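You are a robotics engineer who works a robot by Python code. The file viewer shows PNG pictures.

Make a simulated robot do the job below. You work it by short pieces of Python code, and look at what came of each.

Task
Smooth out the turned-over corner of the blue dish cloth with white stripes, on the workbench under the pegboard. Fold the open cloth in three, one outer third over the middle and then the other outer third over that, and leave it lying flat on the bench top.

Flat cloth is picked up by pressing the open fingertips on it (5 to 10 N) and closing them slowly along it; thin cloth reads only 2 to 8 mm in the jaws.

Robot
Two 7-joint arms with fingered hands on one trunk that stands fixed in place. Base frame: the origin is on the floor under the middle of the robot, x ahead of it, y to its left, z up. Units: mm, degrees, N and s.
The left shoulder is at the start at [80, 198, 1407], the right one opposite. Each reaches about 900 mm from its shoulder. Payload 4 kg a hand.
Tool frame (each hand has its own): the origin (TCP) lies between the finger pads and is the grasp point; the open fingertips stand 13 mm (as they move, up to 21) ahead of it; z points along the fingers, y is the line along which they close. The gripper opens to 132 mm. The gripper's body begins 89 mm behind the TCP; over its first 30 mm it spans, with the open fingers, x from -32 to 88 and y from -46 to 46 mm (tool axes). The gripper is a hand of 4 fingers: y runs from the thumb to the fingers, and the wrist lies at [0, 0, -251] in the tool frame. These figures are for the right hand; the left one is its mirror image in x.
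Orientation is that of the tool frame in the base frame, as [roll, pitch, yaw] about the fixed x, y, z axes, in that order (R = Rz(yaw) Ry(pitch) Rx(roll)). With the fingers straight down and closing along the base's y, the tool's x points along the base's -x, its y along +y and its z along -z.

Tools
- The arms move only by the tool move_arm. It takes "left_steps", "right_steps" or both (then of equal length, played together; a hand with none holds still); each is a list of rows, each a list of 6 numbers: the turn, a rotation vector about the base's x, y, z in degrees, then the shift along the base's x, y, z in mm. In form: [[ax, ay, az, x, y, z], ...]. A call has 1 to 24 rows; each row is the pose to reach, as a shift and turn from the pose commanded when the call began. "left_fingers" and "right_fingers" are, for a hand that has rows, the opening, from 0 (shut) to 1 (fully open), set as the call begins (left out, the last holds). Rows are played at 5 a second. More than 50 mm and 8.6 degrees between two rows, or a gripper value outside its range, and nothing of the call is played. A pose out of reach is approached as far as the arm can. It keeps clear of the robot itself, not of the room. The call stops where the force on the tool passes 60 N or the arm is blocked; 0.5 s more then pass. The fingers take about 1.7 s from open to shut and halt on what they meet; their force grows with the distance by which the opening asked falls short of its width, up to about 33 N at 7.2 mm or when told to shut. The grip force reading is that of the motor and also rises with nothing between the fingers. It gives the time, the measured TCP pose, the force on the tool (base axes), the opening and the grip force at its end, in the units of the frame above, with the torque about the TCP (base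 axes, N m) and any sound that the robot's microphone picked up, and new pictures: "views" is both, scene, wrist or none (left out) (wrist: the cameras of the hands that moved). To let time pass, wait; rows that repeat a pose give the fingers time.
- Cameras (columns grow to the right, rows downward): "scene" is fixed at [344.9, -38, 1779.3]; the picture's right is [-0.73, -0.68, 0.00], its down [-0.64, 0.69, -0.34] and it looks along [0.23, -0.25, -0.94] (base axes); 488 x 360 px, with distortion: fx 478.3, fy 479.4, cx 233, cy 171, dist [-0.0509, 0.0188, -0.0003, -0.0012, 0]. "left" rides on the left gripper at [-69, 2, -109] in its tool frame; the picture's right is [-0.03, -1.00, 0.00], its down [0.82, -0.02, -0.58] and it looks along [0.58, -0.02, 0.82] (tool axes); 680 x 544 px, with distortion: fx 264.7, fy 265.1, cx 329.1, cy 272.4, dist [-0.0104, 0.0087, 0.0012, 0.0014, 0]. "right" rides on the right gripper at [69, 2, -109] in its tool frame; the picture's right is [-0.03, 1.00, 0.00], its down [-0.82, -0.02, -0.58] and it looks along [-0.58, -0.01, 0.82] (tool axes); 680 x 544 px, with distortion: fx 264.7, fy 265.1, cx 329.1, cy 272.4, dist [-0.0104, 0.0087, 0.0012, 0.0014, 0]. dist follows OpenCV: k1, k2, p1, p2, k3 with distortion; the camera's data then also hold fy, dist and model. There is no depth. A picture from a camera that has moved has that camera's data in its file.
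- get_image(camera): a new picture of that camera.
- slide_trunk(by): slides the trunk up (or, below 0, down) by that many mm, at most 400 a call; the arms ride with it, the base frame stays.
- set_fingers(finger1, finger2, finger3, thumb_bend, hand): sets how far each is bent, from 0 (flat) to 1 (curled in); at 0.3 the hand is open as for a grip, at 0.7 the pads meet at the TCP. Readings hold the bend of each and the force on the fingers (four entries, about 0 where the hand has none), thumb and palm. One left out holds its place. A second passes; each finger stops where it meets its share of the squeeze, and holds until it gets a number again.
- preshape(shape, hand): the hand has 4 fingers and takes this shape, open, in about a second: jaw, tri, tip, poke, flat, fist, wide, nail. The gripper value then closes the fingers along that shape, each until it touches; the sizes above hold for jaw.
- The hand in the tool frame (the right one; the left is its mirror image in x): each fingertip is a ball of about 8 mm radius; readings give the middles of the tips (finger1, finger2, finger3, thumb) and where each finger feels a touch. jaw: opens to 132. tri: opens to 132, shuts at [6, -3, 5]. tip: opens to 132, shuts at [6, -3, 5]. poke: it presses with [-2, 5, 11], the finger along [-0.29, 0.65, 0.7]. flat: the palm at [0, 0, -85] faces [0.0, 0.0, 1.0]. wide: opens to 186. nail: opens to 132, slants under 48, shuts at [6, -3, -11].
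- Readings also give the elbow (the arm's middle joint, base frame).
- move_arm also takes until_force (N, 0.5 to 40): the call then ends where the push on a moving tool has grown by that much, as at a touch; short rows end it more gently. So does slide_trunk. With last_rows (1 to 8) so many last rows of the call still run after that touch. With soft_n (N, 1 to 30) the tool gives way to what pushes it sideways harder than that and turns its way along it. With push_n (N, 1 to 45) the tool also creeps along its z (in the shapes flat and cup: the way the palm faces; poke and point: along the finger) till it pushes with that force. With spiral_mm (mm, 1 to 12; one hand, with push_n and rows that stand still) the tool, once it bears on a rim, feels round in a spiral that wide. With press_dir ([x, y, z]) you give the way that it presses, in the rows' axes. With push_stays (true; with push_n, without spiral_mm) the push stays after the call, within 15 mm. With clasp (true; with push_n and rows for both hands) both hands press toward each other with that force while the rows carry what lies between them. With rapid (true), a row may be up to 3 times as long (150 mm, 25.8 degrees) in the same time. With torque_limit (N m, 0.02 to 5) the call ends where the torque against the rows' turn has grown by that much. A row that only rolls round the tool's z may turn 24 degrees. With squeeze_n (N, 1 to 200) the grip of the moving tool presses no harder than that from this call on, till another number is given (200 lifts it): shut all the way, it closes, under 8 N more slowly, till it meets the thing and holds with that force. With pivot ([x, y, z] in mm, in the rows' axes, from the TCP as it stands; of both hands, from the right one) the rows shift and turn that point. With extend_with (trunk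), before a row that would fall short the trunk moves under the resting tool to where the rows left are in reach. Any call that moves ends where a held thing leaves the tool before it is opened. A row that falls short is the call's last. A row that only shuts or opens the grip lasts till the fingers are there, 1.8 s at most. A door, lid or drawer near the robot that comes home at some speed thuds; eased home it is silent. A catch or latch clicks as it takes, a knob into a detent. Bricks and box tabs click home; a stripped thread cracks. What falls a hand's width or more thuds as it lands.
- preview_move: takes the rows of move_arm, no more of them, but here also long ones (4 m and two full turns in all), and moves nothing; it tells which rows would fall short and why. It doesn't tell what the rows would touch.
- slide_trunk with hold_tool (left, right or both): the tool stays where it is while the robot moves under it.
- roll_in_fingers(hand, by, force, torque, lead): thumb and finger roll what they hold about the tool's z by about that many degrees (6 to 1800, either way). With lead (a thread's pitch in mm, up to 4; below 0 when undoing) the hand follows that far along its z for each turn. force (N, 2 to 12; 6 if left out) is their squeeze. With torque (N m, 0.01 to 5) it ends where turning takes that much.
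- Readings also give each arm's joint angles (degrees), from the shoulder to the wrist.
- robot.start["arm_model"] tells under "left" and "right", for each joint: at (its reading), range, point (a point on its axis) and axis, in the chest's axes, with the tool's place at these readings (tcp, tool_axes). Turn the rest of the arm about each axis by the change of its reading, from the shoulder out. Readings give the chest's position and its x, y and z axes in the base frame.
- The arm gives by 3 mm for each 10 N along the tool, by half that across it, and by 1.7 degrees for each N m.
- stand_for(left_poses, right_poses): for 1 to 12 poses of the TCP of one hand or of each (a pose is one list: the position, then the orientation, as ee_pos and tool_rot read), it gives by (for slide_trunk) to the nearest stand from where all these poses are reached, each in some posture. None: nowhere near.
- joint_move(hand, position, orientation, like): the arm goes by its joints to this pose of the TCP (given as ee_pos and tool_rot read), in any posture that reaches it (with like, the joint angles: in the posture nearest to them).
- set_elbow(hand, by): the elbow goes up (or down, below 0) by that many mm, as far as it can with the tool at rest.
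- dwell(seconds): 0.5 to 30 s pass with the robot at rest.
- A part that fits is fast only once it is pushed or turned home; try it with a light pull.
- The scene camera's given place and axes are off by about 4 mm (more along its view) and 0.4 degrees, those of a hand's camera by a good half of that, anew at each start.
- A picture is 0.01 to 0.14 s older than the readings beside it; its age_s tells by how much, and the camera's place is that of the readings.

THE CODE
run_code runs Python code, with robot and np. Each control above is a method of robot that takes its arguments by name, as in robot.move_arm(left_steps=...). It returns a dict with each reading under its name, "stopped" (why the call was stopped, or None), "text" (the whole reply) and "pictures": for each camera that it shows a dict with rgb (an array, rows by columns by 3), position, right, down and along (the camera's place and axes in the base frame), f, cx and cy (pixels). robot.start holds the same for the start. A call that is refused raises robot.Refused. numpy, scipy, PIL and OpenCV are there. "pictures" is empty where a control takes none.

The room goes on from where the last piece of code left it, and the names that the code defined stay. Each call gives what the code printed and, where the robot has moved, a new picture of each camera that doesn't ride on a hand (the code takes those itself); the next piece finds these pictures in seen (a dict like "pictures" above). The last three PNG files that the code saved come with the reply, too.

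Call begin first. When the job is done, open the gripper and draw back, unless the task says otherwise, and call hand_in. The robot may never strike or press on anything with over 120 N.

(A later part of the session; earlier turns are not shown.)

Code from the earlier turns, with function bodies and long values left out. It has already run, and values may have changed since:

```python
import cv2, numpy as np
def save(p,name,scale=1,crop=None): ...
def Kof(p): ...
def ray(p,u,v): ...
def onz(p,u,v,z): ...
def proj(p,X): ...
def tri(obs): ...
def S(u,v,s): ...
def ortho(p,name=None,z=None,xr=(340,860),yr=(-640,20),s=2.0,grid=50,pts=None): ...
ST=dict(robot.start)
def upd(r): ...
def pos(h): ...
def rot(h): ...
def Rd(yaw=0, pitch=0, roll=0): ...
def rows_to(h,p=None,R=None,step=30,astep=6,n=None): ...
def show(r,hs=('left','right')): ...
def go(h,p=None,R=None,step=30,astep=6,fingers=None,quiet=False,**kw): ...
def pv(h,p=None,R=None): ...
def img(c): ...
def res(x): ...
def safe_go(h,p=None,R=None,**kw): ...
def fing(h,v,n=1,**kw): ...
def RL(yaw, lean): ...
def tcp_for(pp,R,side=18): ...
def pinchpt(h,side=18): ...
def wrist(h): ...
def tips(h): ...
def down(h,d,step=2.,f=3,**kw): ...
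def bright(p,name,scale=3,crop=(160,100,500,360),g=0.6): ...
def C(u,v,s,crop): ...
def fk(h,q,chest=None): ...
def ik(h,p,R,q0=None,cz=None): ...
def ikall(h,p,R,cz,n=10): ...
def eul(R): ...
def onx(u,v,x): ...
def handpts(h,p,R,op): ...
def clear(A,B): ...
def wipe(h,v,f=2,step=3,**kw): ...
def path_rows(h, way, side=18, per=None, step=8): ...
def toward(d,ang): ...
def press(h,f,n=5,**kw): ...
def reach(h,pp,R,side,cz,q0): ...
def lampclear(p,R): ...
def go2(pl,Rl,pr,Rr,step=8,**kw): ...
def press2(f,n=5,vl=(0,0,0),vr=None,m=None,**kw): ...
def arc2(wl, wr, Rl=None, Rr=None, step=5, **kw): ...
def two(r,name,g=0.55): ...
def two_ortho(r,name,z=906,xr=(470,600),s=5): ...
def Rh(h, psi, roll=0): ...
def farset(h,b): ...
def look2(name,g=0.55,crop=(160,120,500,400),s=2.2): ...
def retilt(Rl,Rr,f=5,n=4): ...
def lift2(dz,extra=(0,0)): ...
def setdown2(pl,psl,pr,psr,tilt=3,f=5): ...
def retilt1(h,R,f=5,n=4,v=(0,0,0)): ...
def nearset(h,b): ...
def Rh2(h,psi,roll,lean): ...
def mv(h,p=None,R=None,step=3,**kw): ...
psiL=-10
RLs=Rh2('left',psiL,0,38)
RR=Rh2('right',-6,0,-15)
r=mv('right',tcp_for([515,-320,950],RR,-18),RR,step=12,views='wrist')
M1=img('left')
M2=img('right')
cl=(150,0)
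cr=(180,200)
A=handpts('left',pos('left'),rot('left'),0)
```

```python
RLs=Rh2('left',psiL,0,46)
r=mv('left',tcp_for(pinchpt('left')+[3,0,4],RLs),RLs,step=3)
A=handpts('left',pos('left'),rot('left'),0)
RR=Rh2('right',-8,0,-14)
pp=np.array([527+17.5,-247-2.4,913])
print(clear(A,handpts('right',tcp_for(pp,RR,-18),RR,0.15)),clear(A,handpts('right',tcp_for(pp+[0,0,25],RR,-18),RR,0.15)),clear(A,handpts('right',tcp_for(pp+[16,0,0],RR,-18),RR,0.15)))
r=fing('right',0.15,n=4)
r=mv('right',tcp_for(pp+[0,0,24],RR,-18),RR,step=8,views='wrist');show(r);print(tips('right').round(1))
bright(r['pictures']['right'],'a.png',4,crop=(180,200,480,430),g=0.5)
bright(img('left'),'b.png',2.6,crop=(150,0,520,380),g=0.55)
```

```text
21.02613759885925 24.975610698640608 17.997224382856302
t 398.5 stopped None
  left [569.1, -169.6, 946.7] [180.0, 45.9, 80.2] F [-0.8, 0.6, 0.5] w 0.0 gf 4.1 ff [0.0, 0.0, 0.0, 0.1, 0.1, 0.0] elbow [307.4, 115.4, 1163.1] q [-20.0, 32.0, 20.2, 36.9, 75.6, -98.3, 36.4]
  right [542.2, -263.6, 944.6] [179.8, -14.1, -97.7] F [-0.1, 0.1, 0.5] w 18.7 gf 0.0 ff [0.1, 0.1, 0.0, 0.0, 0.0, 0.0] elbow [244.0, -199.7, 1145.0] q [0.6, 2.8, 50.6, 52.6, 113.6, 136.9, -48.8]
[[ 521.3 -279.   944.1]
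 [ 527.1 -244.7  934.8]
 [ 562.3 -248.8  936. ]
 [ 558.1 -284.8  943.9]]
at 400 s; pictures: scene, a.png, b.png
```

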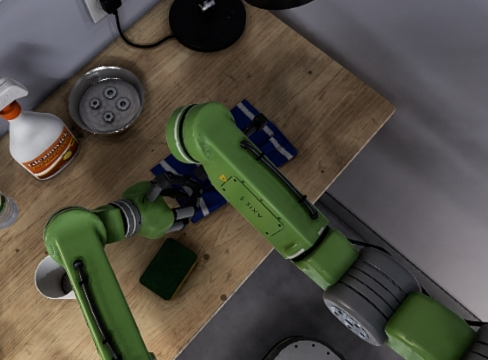

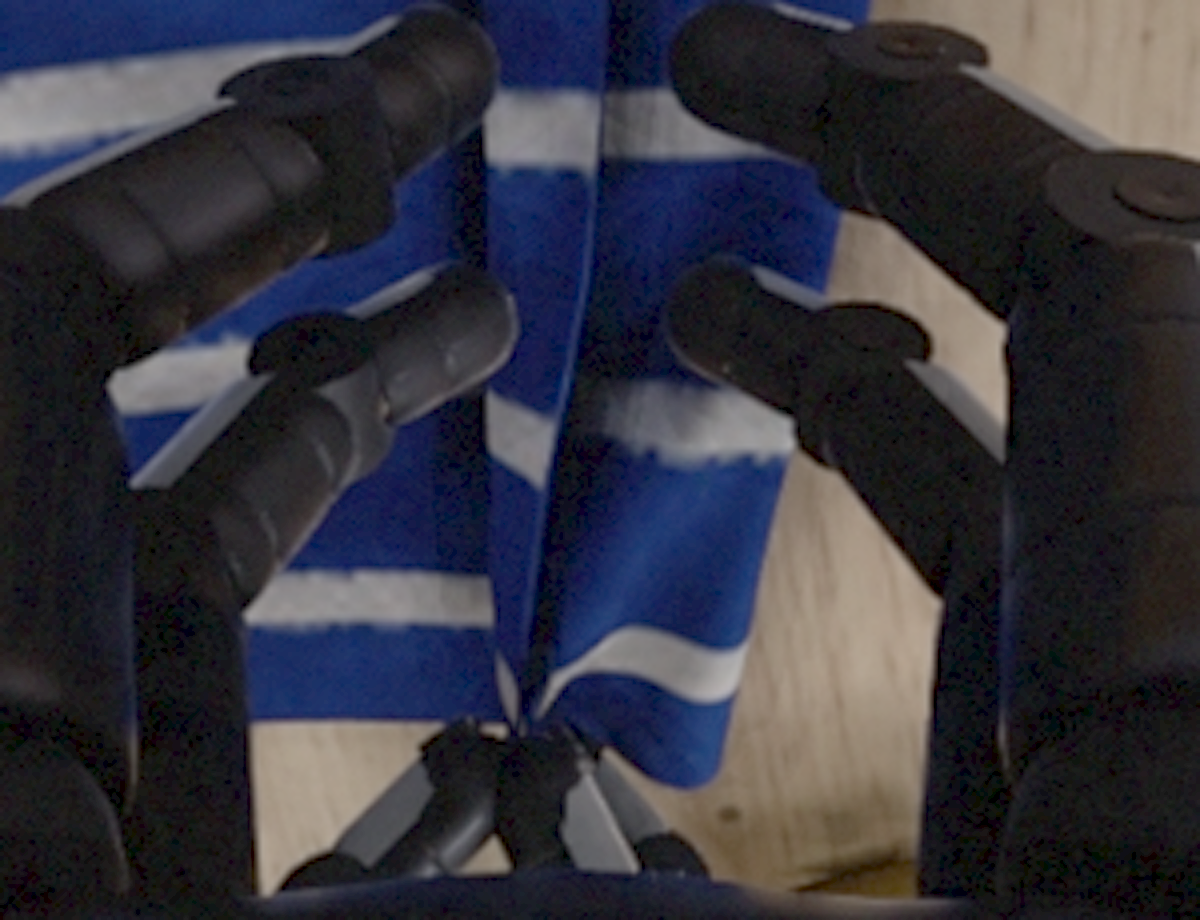

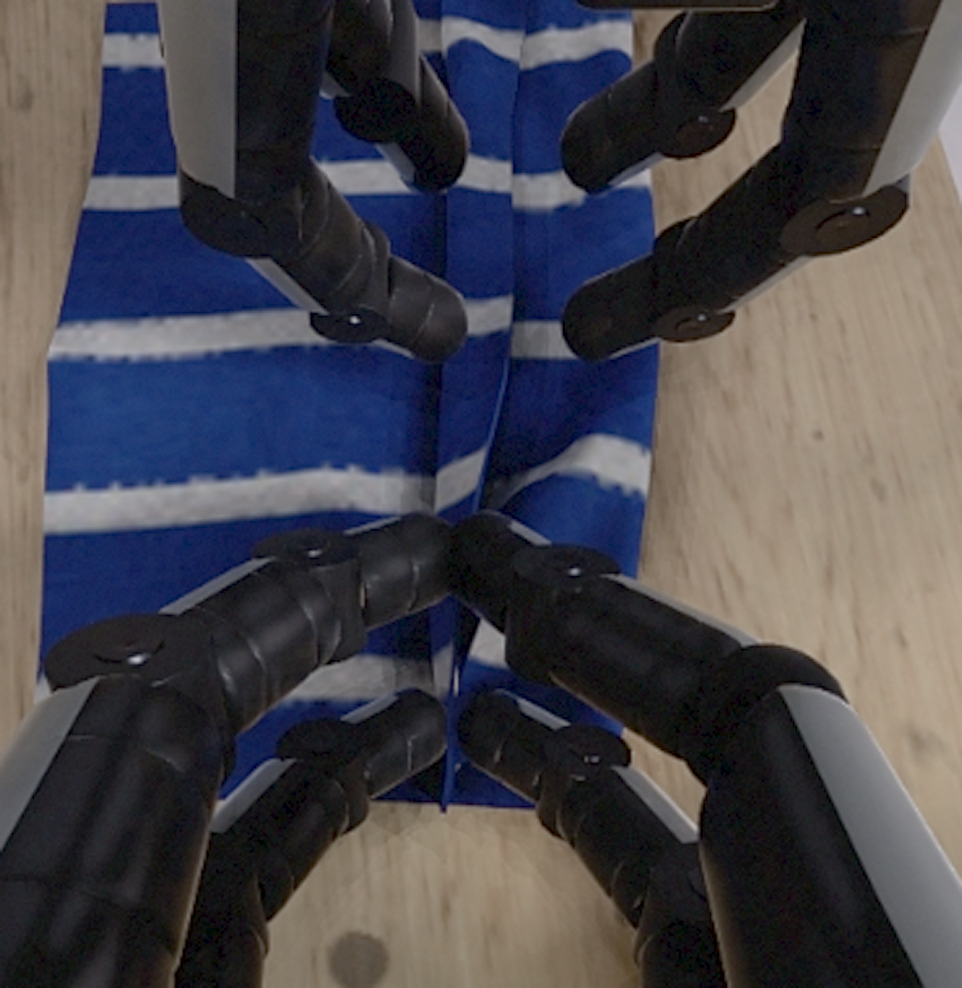

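```python
import inspect
print(pos('left'),pos('right'))
print(tips('left'),tips('right'))
```

```text
[ 569.1 -169.6  946.7] [ 542.2 -263.6  944.6]
[[ 573.44056907 -187.94661971  954.82225371]
 [ 579.94906336 -164.3667273   928.83940983]
 [ 562.34504201 -160.53111106  929.18070218]
 [ 562.14693829 -185.76597159  955.7380471 ]] [[ 521.33193346 -278.99645652  944.14952731]
 [ 527.07840325 -244.6887695   934.79374318]
 [ 562.34357257 -248.84949926  935.95828651]
 [ 558.09025076 -284.75713454  943.90315794]]
at 400 s; pictures: none, as the robot has not moved
```

```python
a=img('left');b=img('right');c=img('scene')
bright(a,'a.png',scale=1.6,crop=None,g=0.6)
bright(b,'b.png',scale=1.6,crop=None,g=0.6)
bright(c,'c.png',scale=2.5,crop=None,g=0.7)
print(ST['left_gripper_width'],ST['right_gripper_width'],ST['left_finger forces'],ST['right_finger forces'],ST['left_ft_force'],ST['right_ft_force'])
```

```text
0.0 18.7 [0.0, 0.0, 0.0, 0.1, 0.1, 0.0] [0.1, 0.1, 0.0, 0.0, 0.0, 0.0] [-0.8, 0.6, 0.5] [-0.1, 0.1, 0.5]
at 402 s; pictures: a.png, b.png, c.png
```

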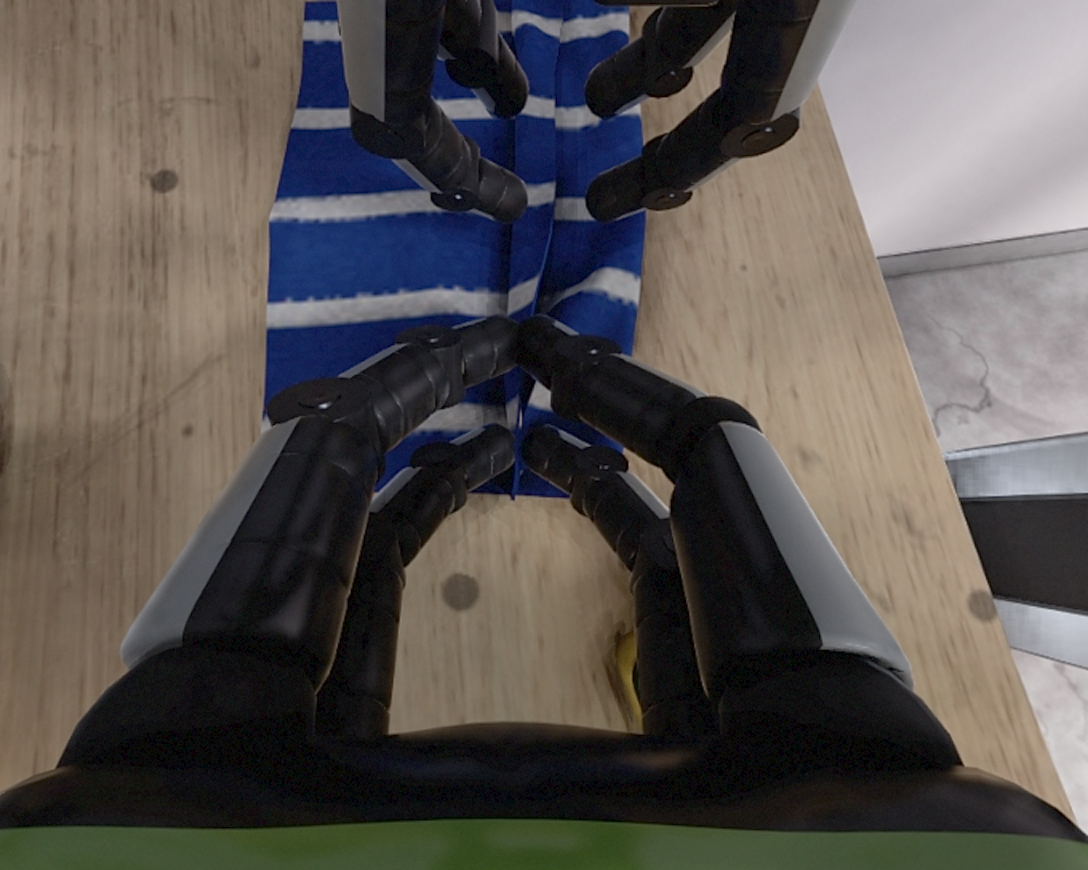

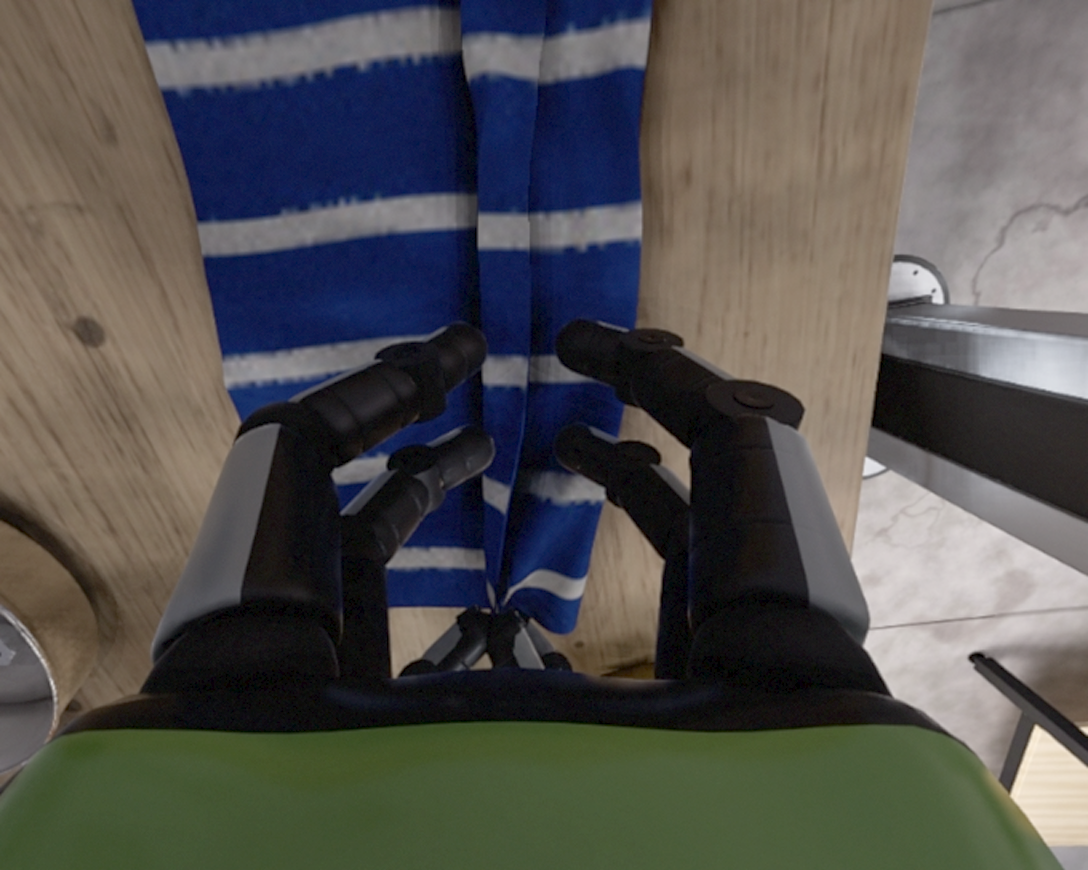

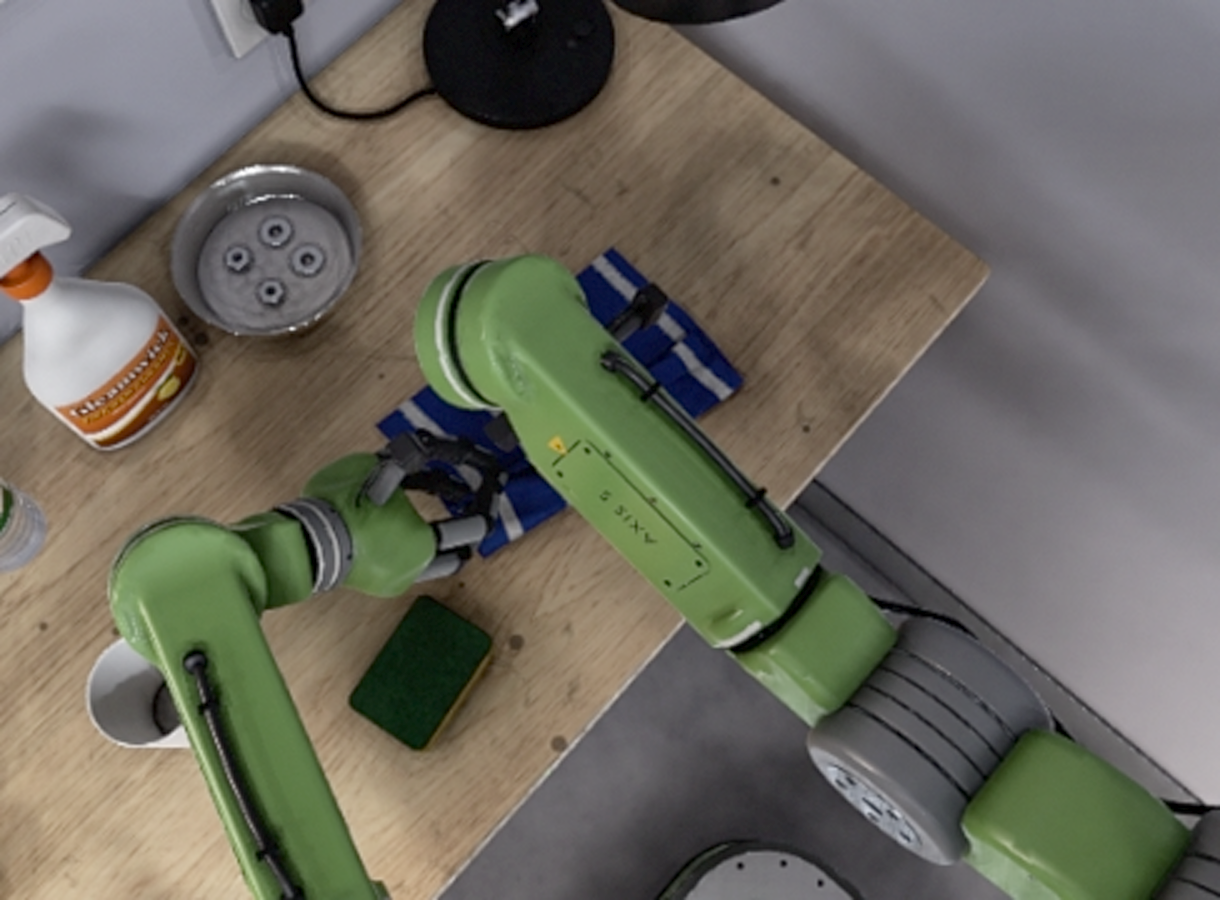

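```python
r=fing('right',0.30,n=4)
print(np.round(tips('right'),1), ST['right_fingertips'])
def tcp_tip(h,i,p,R): return np.array(p,float)-R.apply(np.array(ST[h+'_fingertips'])[i])
RR=Rh2('right',-8,5,-14)
p=tcp_tip('right',1,[526,-240,925],RR)
print(p, lampclear(p,RR), clear(handpts('left',pos('left'),rot('left'),0),handpts('right',p,RR,0.3)))
print(p+RR.apply(np.array(ST['right_fingertips'])))
print(robot.preview_move(right_steps=rows_to('right',p,RR,8))['text'][:400])
```

```text
[[ 511.6 -279.   943.4]
 [ 516.8 -244.1  935.8]
 [ 572.  -251.3  935.3]
 [ 567.4 -286.5  943.4]] [[18.1, 28.1, 6.0], [-18.0, 27.6, 4.8], [-18.2, -28.1, 5.0], [18.1, -28.2, 5.8]]
[ 550.18049779 -259.86267502  936.38321867] 149 17.1746056157087
[[ 519.93817298 -274.81313779  932.49664526]
 [ 526.         -240.          925.        ]
 [ 580.98923756 -247.58112695  929.61305392]
 [ 575.46809674 -282.56849975  937.59683427]]
every row is in reach
right fingertips at the last pose, as now bent (base frame): [[520.0, -275.0, 933.0], [526.0, -240.0, 925.0], [581.0, -248.0, 931.0], [575.0, -283.0, 939.0]]
at 406 s; pictures: scene
```

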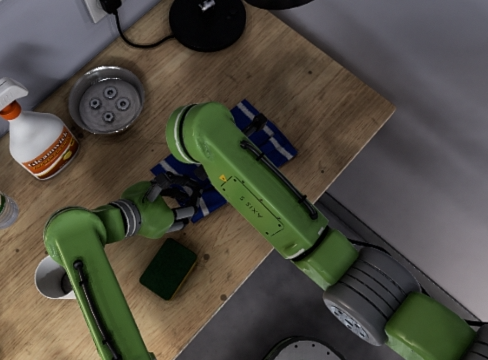

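```python
r=mv('right',p,RR,step=5)
r=down('right',13,step=1.5,f=1.5)
print(r['stopped'],np.round(tips('right'),1),r['right_ft_force'],r['right_finger forces'])
r=look2('a.png')
a=r['pictures']['left']
bright(a,'b.png',scale=5,crop=(240,0,440,220),g=0.55)
```

```text
None [[ 520.4 -275.6  919.5]
 [ 526.6 -240.8  912.1]
 [ 581.6 -248.6  917. ]
 [ 575.9 -283.6  924.9]] [-0.3, 0.2, 0.4] [0.0, 0.0, 0.0, 0.1, 0.0, 0.0]
at 412 s; pictures: scene, a.png, b.png
```

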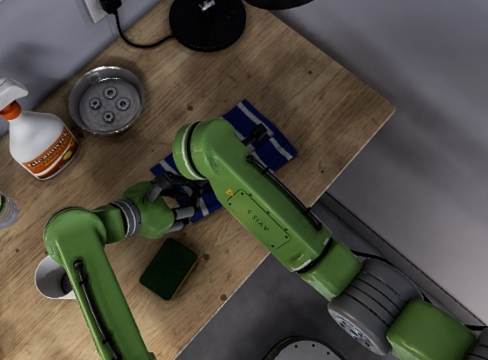

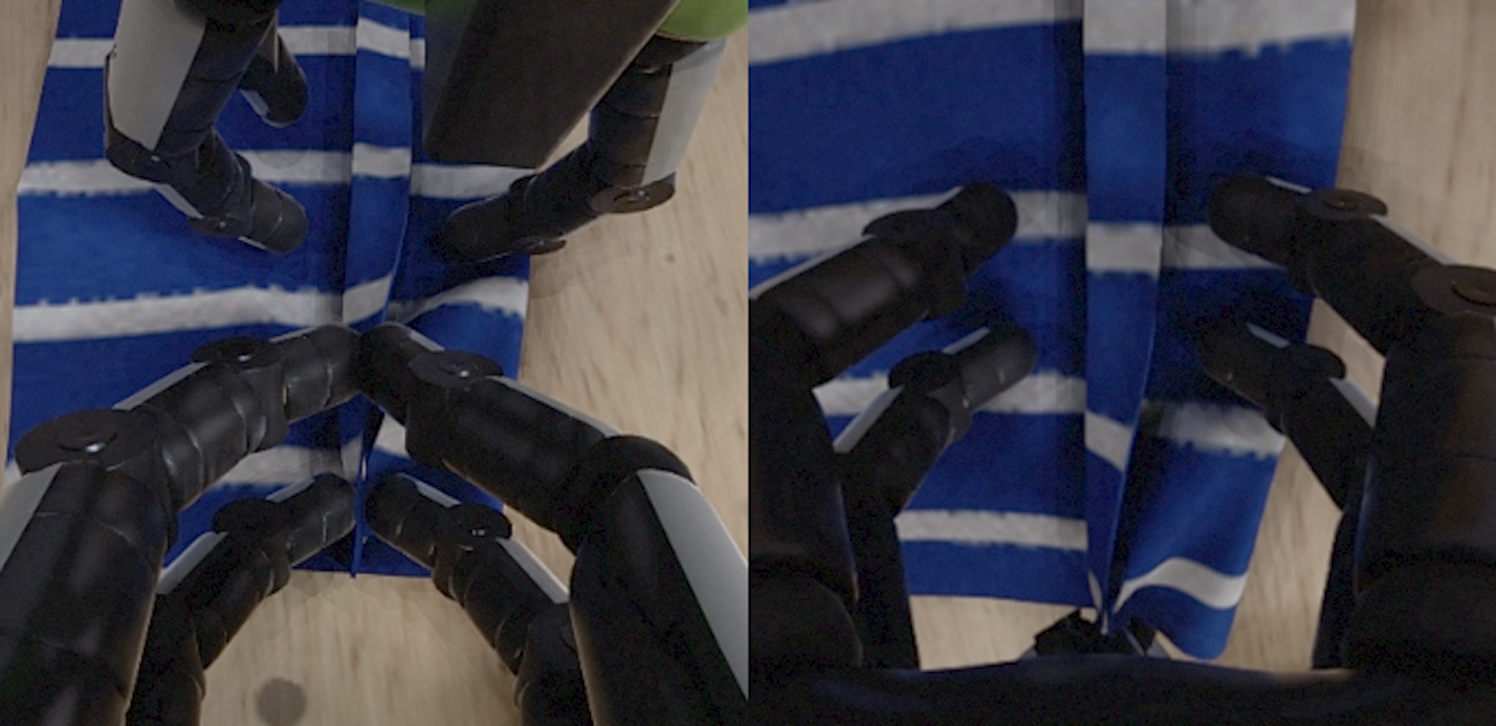

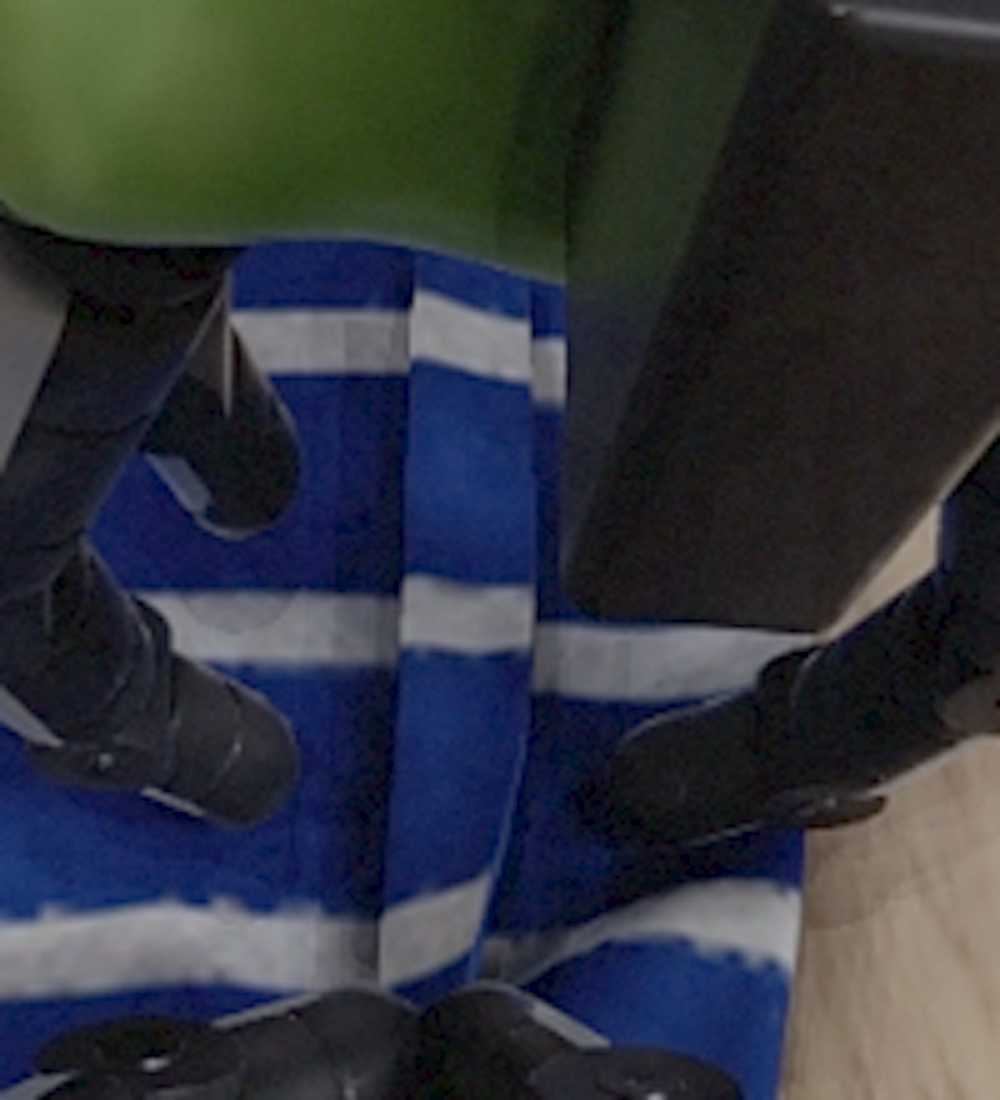

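```python
a=r['pictures']['left'];b=r['pictures']['right']
def LA(u,v): return (160+u/2.2,50+v/2.2)
def RA(u,v): return (160+(u-748)/2.2,120+v/2.2)
for l,rr in [((392,278),(1133,432)),((388,305),(1123,470)),((411,148),(1161,226)),((409,177),(1159,275)),((343,293),(1087,410)),((353,143),(1087,222))]:
    print(np.round(tri([(a,*LA(*l)),(b,*RA(*rr))])[0],1))
r=down('right',3,step=0.7,f=1.0)
print(r['stopped'],np.round(tips('right'),1),r['right_ft_force'],r['right_finger forces'])
```

```text
[ 553.3 -226.4  920.6]
[ 556.6 -217.1  923.2]
[ 539.5 -274.7  912.3]
[ 541.8 -263.6  913.5]
[ 566.8 -228.9  911. ]
[ 556.9 -278.4  912.9]
stopped in row 5 (right hand): the force on the tool changed by as much as was asked; the commanded pose now lies on the row's line, as far along as the tool got [[ 520.5 -274.   918.4]
 [ 526.7 -239.2  911. ]
 [ 581.7 -247.   915.9]
 [ 576.  -282.   923.8]] [0.1, -0.1, 1.0] [0.1, 0.1, 0.1, 0.0, 0.0, 0.0]
at 415 s; pictures: scene
```

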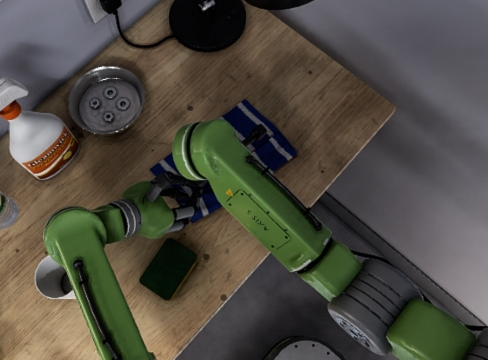

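```python
r=mv('right',pos('right')+[0,0,1.0],RR,step=1)
r=upd(robot.set_fingers(finger1=0.15,thumb_bend=0.15,hand='right'))
print(np.round(tips('right'),1))
p=tcp_tip('right',1,[548,-240,912.3],RR)
print(clear(handpts('left',pos('left'),rot('left'),0),handpts('right',p,RR,0.3)))
r=mv('right',p,RR,step=2)
print(r['stopped'],np.round(tips('right'),1),r['right_ft_force'],r['right_finger forces'])
r=look2('a.png')
a=r['pictures']['left']
bright(a,'b.png',scale=5,crop=(240,0,440,220),g=0.55)
```

```text
[[ 474.  -266.9  918.4]
 [ 526.7 -239.2  911.6]
 [ 581.5 -247.4  916.6]
 [ 626.1 -289.1  931.8]]
11.065685005046504
None [[ 481.3 -265.4  925.1]
 [ 547.6 -241.2  913.4]
 [ 602.5 -248.9  918. ]
 [ 658.4 -289.9  938.6]] [-0.7, -0.7, -0.9] [0.0, 0.0, 0.1, 0.1, 0.1, 0.0]
at 423 s; pictures: scene, a.png, b.png
```

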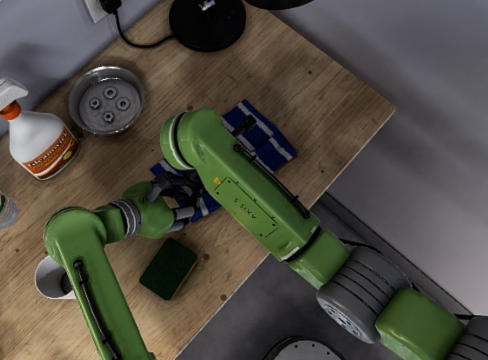

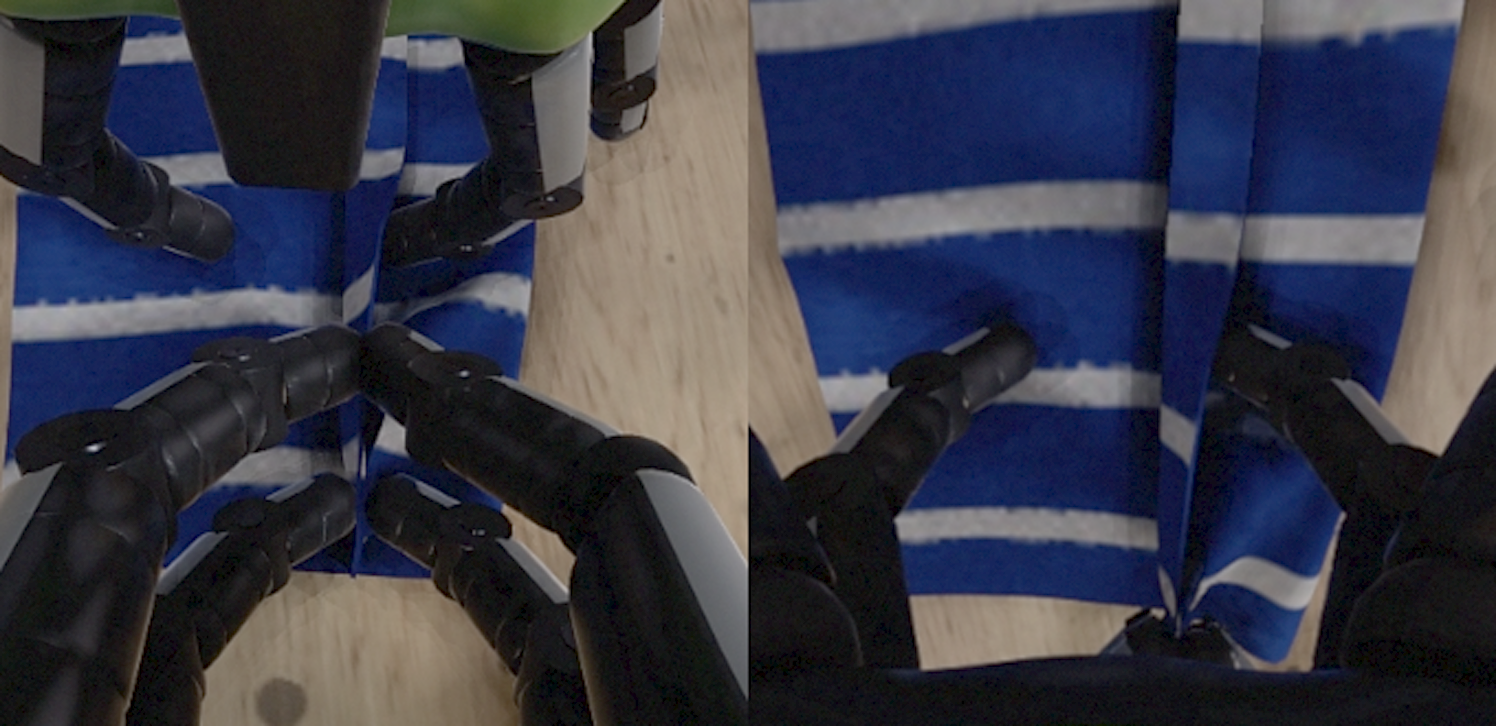

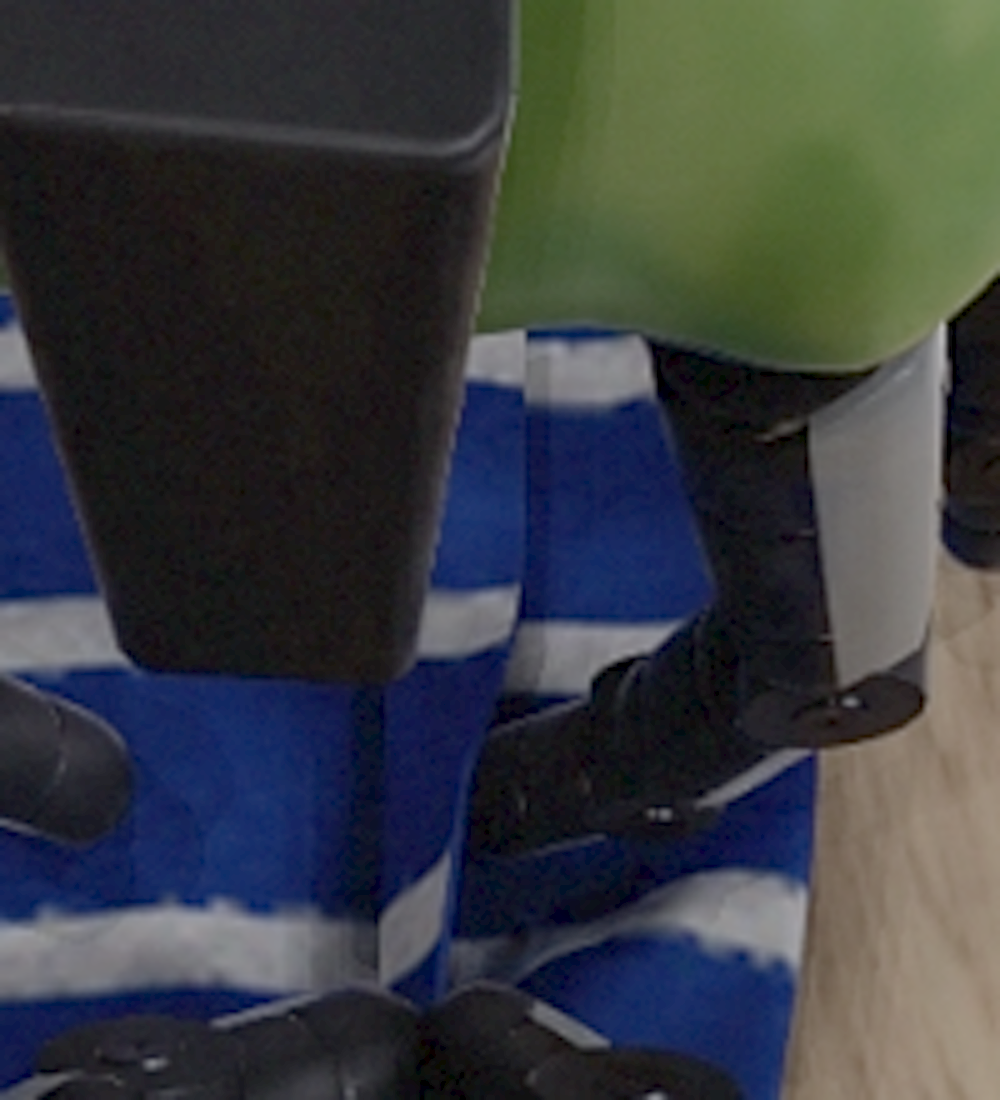

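```python
p=tcp_tip('right',1,[549.5,-243,912.3],RR)
r=mv('right',p,RR,step=2)
p=tcp_tip('right',1,[542.5,-285,912.0],RR)
r=mv('right',p,RR,step=3)
print(r['stopped'],np.round(tips('right'),1),r['right_ft_force'],r['right_finger forces'])
r=look2('a.png')
a=r['pictures']['left']
bright(a,'b.png',scale=5,crop=(240,0,440,220),g=0.55)
```

```text
None [[ 476.9 -309.3  923.6]
 [ 543.5 -285.6  912.4]
 [ 598.2 -293.8  917.2]
 [ 653.7 -335.4  937.8]] [0.3, -0.2, -0.8] [0.1, 0.0, 0.1, 0.0, 0.1, 0.1]
at 430 s; pictures: scene, a.png, b.png
```

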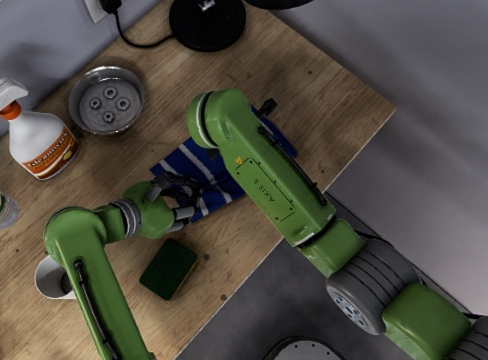

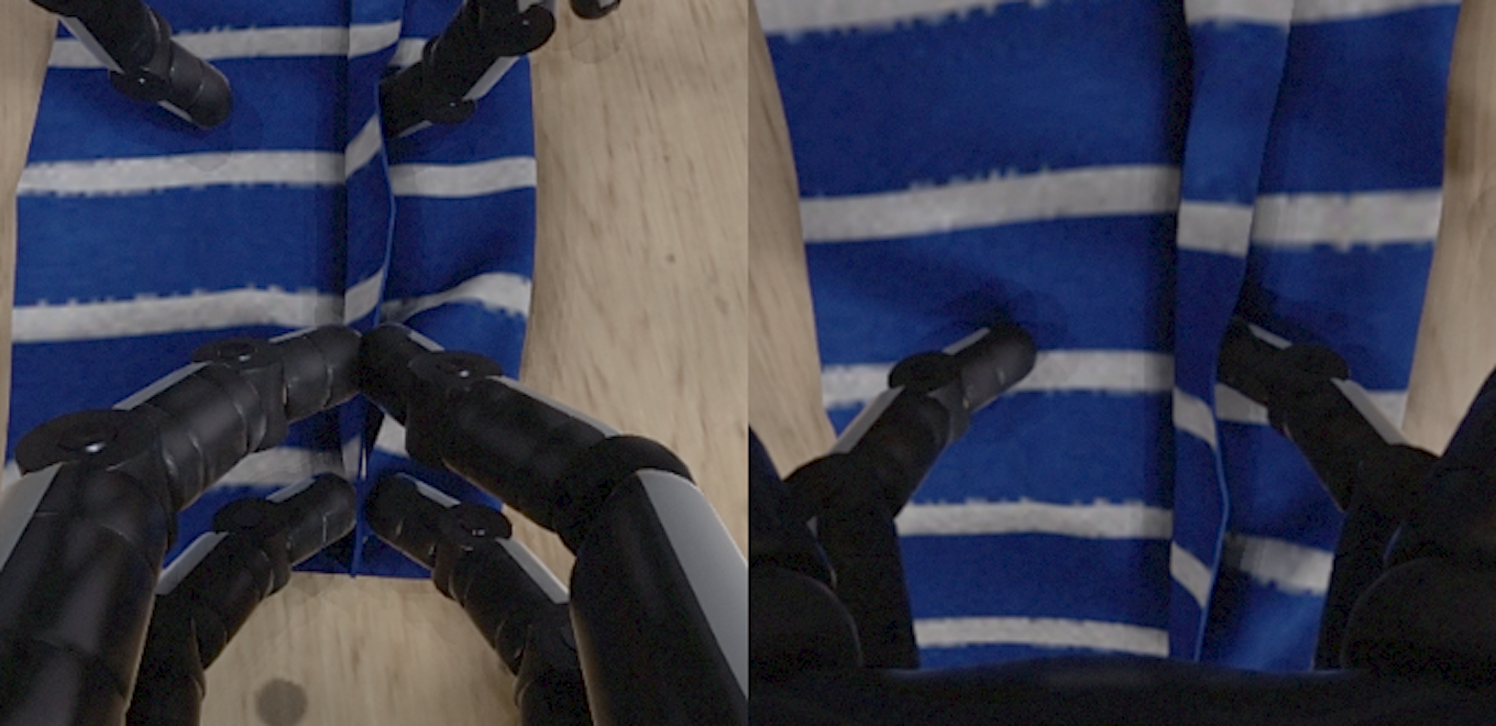

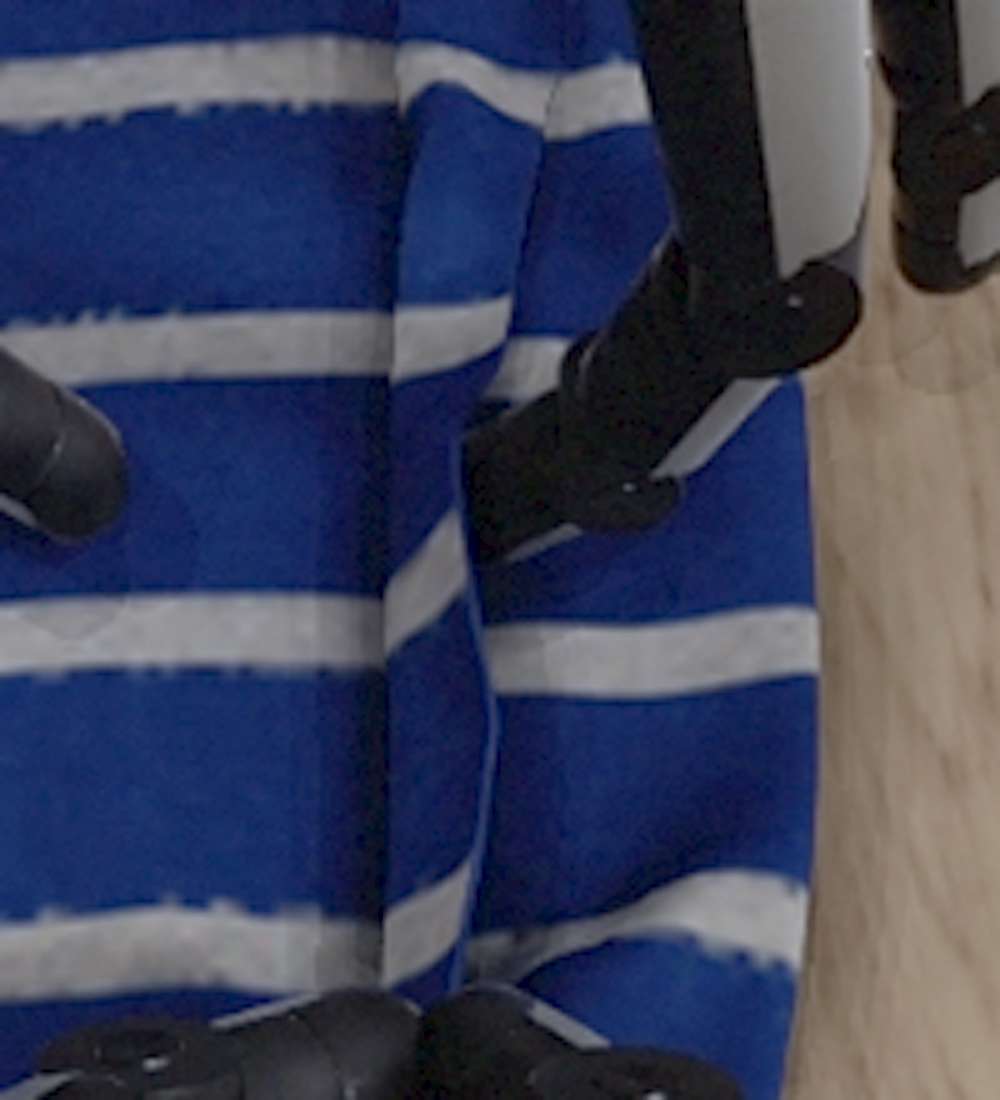

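```python
p=tcp_tip('right',1,[536,-330,911.8],RR)
p2=tcp_tip('right',1,[531,-378,911.8],RR)
print(lampclear(p,RR),lampclear(p2,RR))
print(robot.preview_move(right_steps=rows_to('right',p2,RR,8))['text'][:200])
r=mv('right',p,RR,step=3)
print(r['stopped'],np.round(tips('right'),1),r['right_ft_force'],r['right_finger forces'])
r=look2('a.png')
a=r['pictures']['left']
bright(a,'b.png',scale=5,crop=(240,0,440,220),g=0.55)
```

```text
78 52
every row is in reach
right fingertips at the last pose, as now bent (base frame): [[464.0, -403.0, 923.0], [530.0, -379.0, 912.0], [585.0, -386.0, 917.0], [642.0, -427.0, 939.0]]
None [[ 469.8 -353.8  923. ]
 [ 536.4 -330.1  911.8]
 [ 591.2 -338.4  916.6]
 [ 646.6 -380.2  937.2]] [-0.5, -0.4, 0.0] [0.1, 0.0, 0.0, 0.1, 0.0, 0.0]
at 436 s; pictures: scene, a.png, b.png
```

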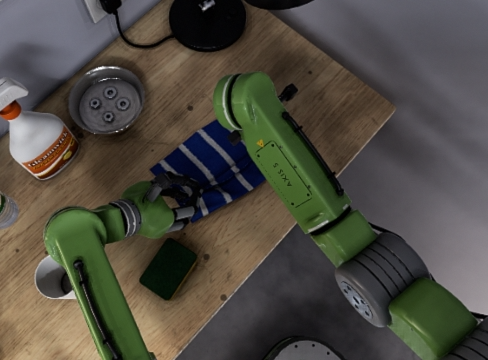

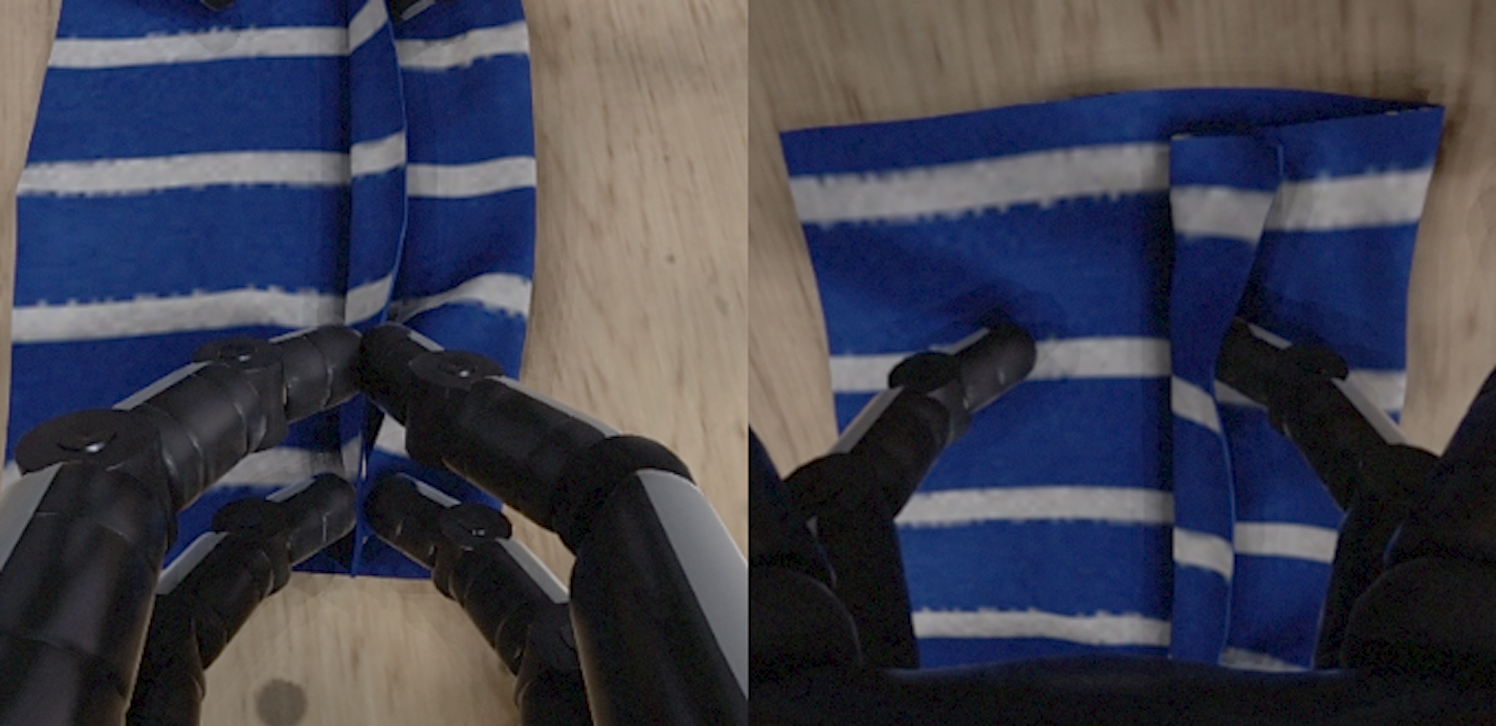

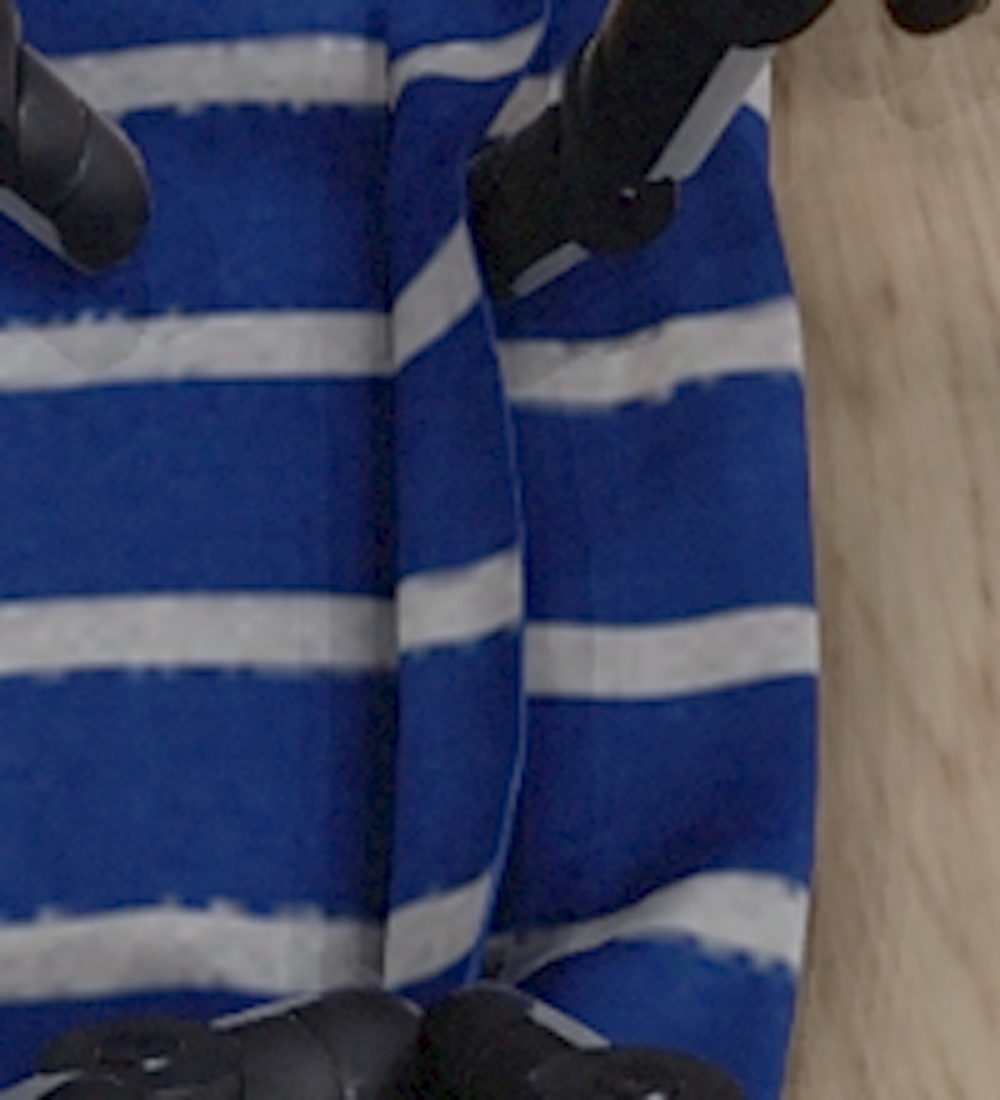

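```python
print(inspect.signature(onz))
b=r['pictures']['right']
for uv,z in [((1282,140),914),((1172,138),911),((1172,240),911),((1172,375),911),((1442,107),906),((780,132),902)]:
    print(uv,np.round(onz(b,*RA(*uv),z),1))
p2=tcp_tip('right',1,[531.5,-370,911.8],RR)
r=mv('right',p2,RR,step=3)
print(r['stopped'],np.round(tips('right'),1),r['right_ft_force'],r['right_finger forces'])
r=look2('a.png')
a=r['pictures']['left']
bright(a,'b.png',scale=5,crop=(240,0,440,220),g=0.55)
```

```text
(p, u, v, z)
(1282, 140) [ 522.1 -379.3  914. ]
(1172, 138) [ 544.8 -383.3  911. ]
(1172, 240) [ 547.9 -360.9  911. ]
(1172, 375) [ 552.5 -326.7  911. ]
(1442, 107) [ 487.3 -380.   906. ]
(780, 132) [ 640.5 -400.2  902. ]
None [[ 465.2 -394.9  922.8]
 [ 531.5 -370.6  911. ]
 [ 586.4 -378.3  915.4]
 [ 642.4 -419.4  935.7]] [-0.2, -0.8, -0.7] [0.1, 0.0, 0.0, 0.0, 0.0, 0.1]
at 442 s; pictures: scene, a.png, b.png
```

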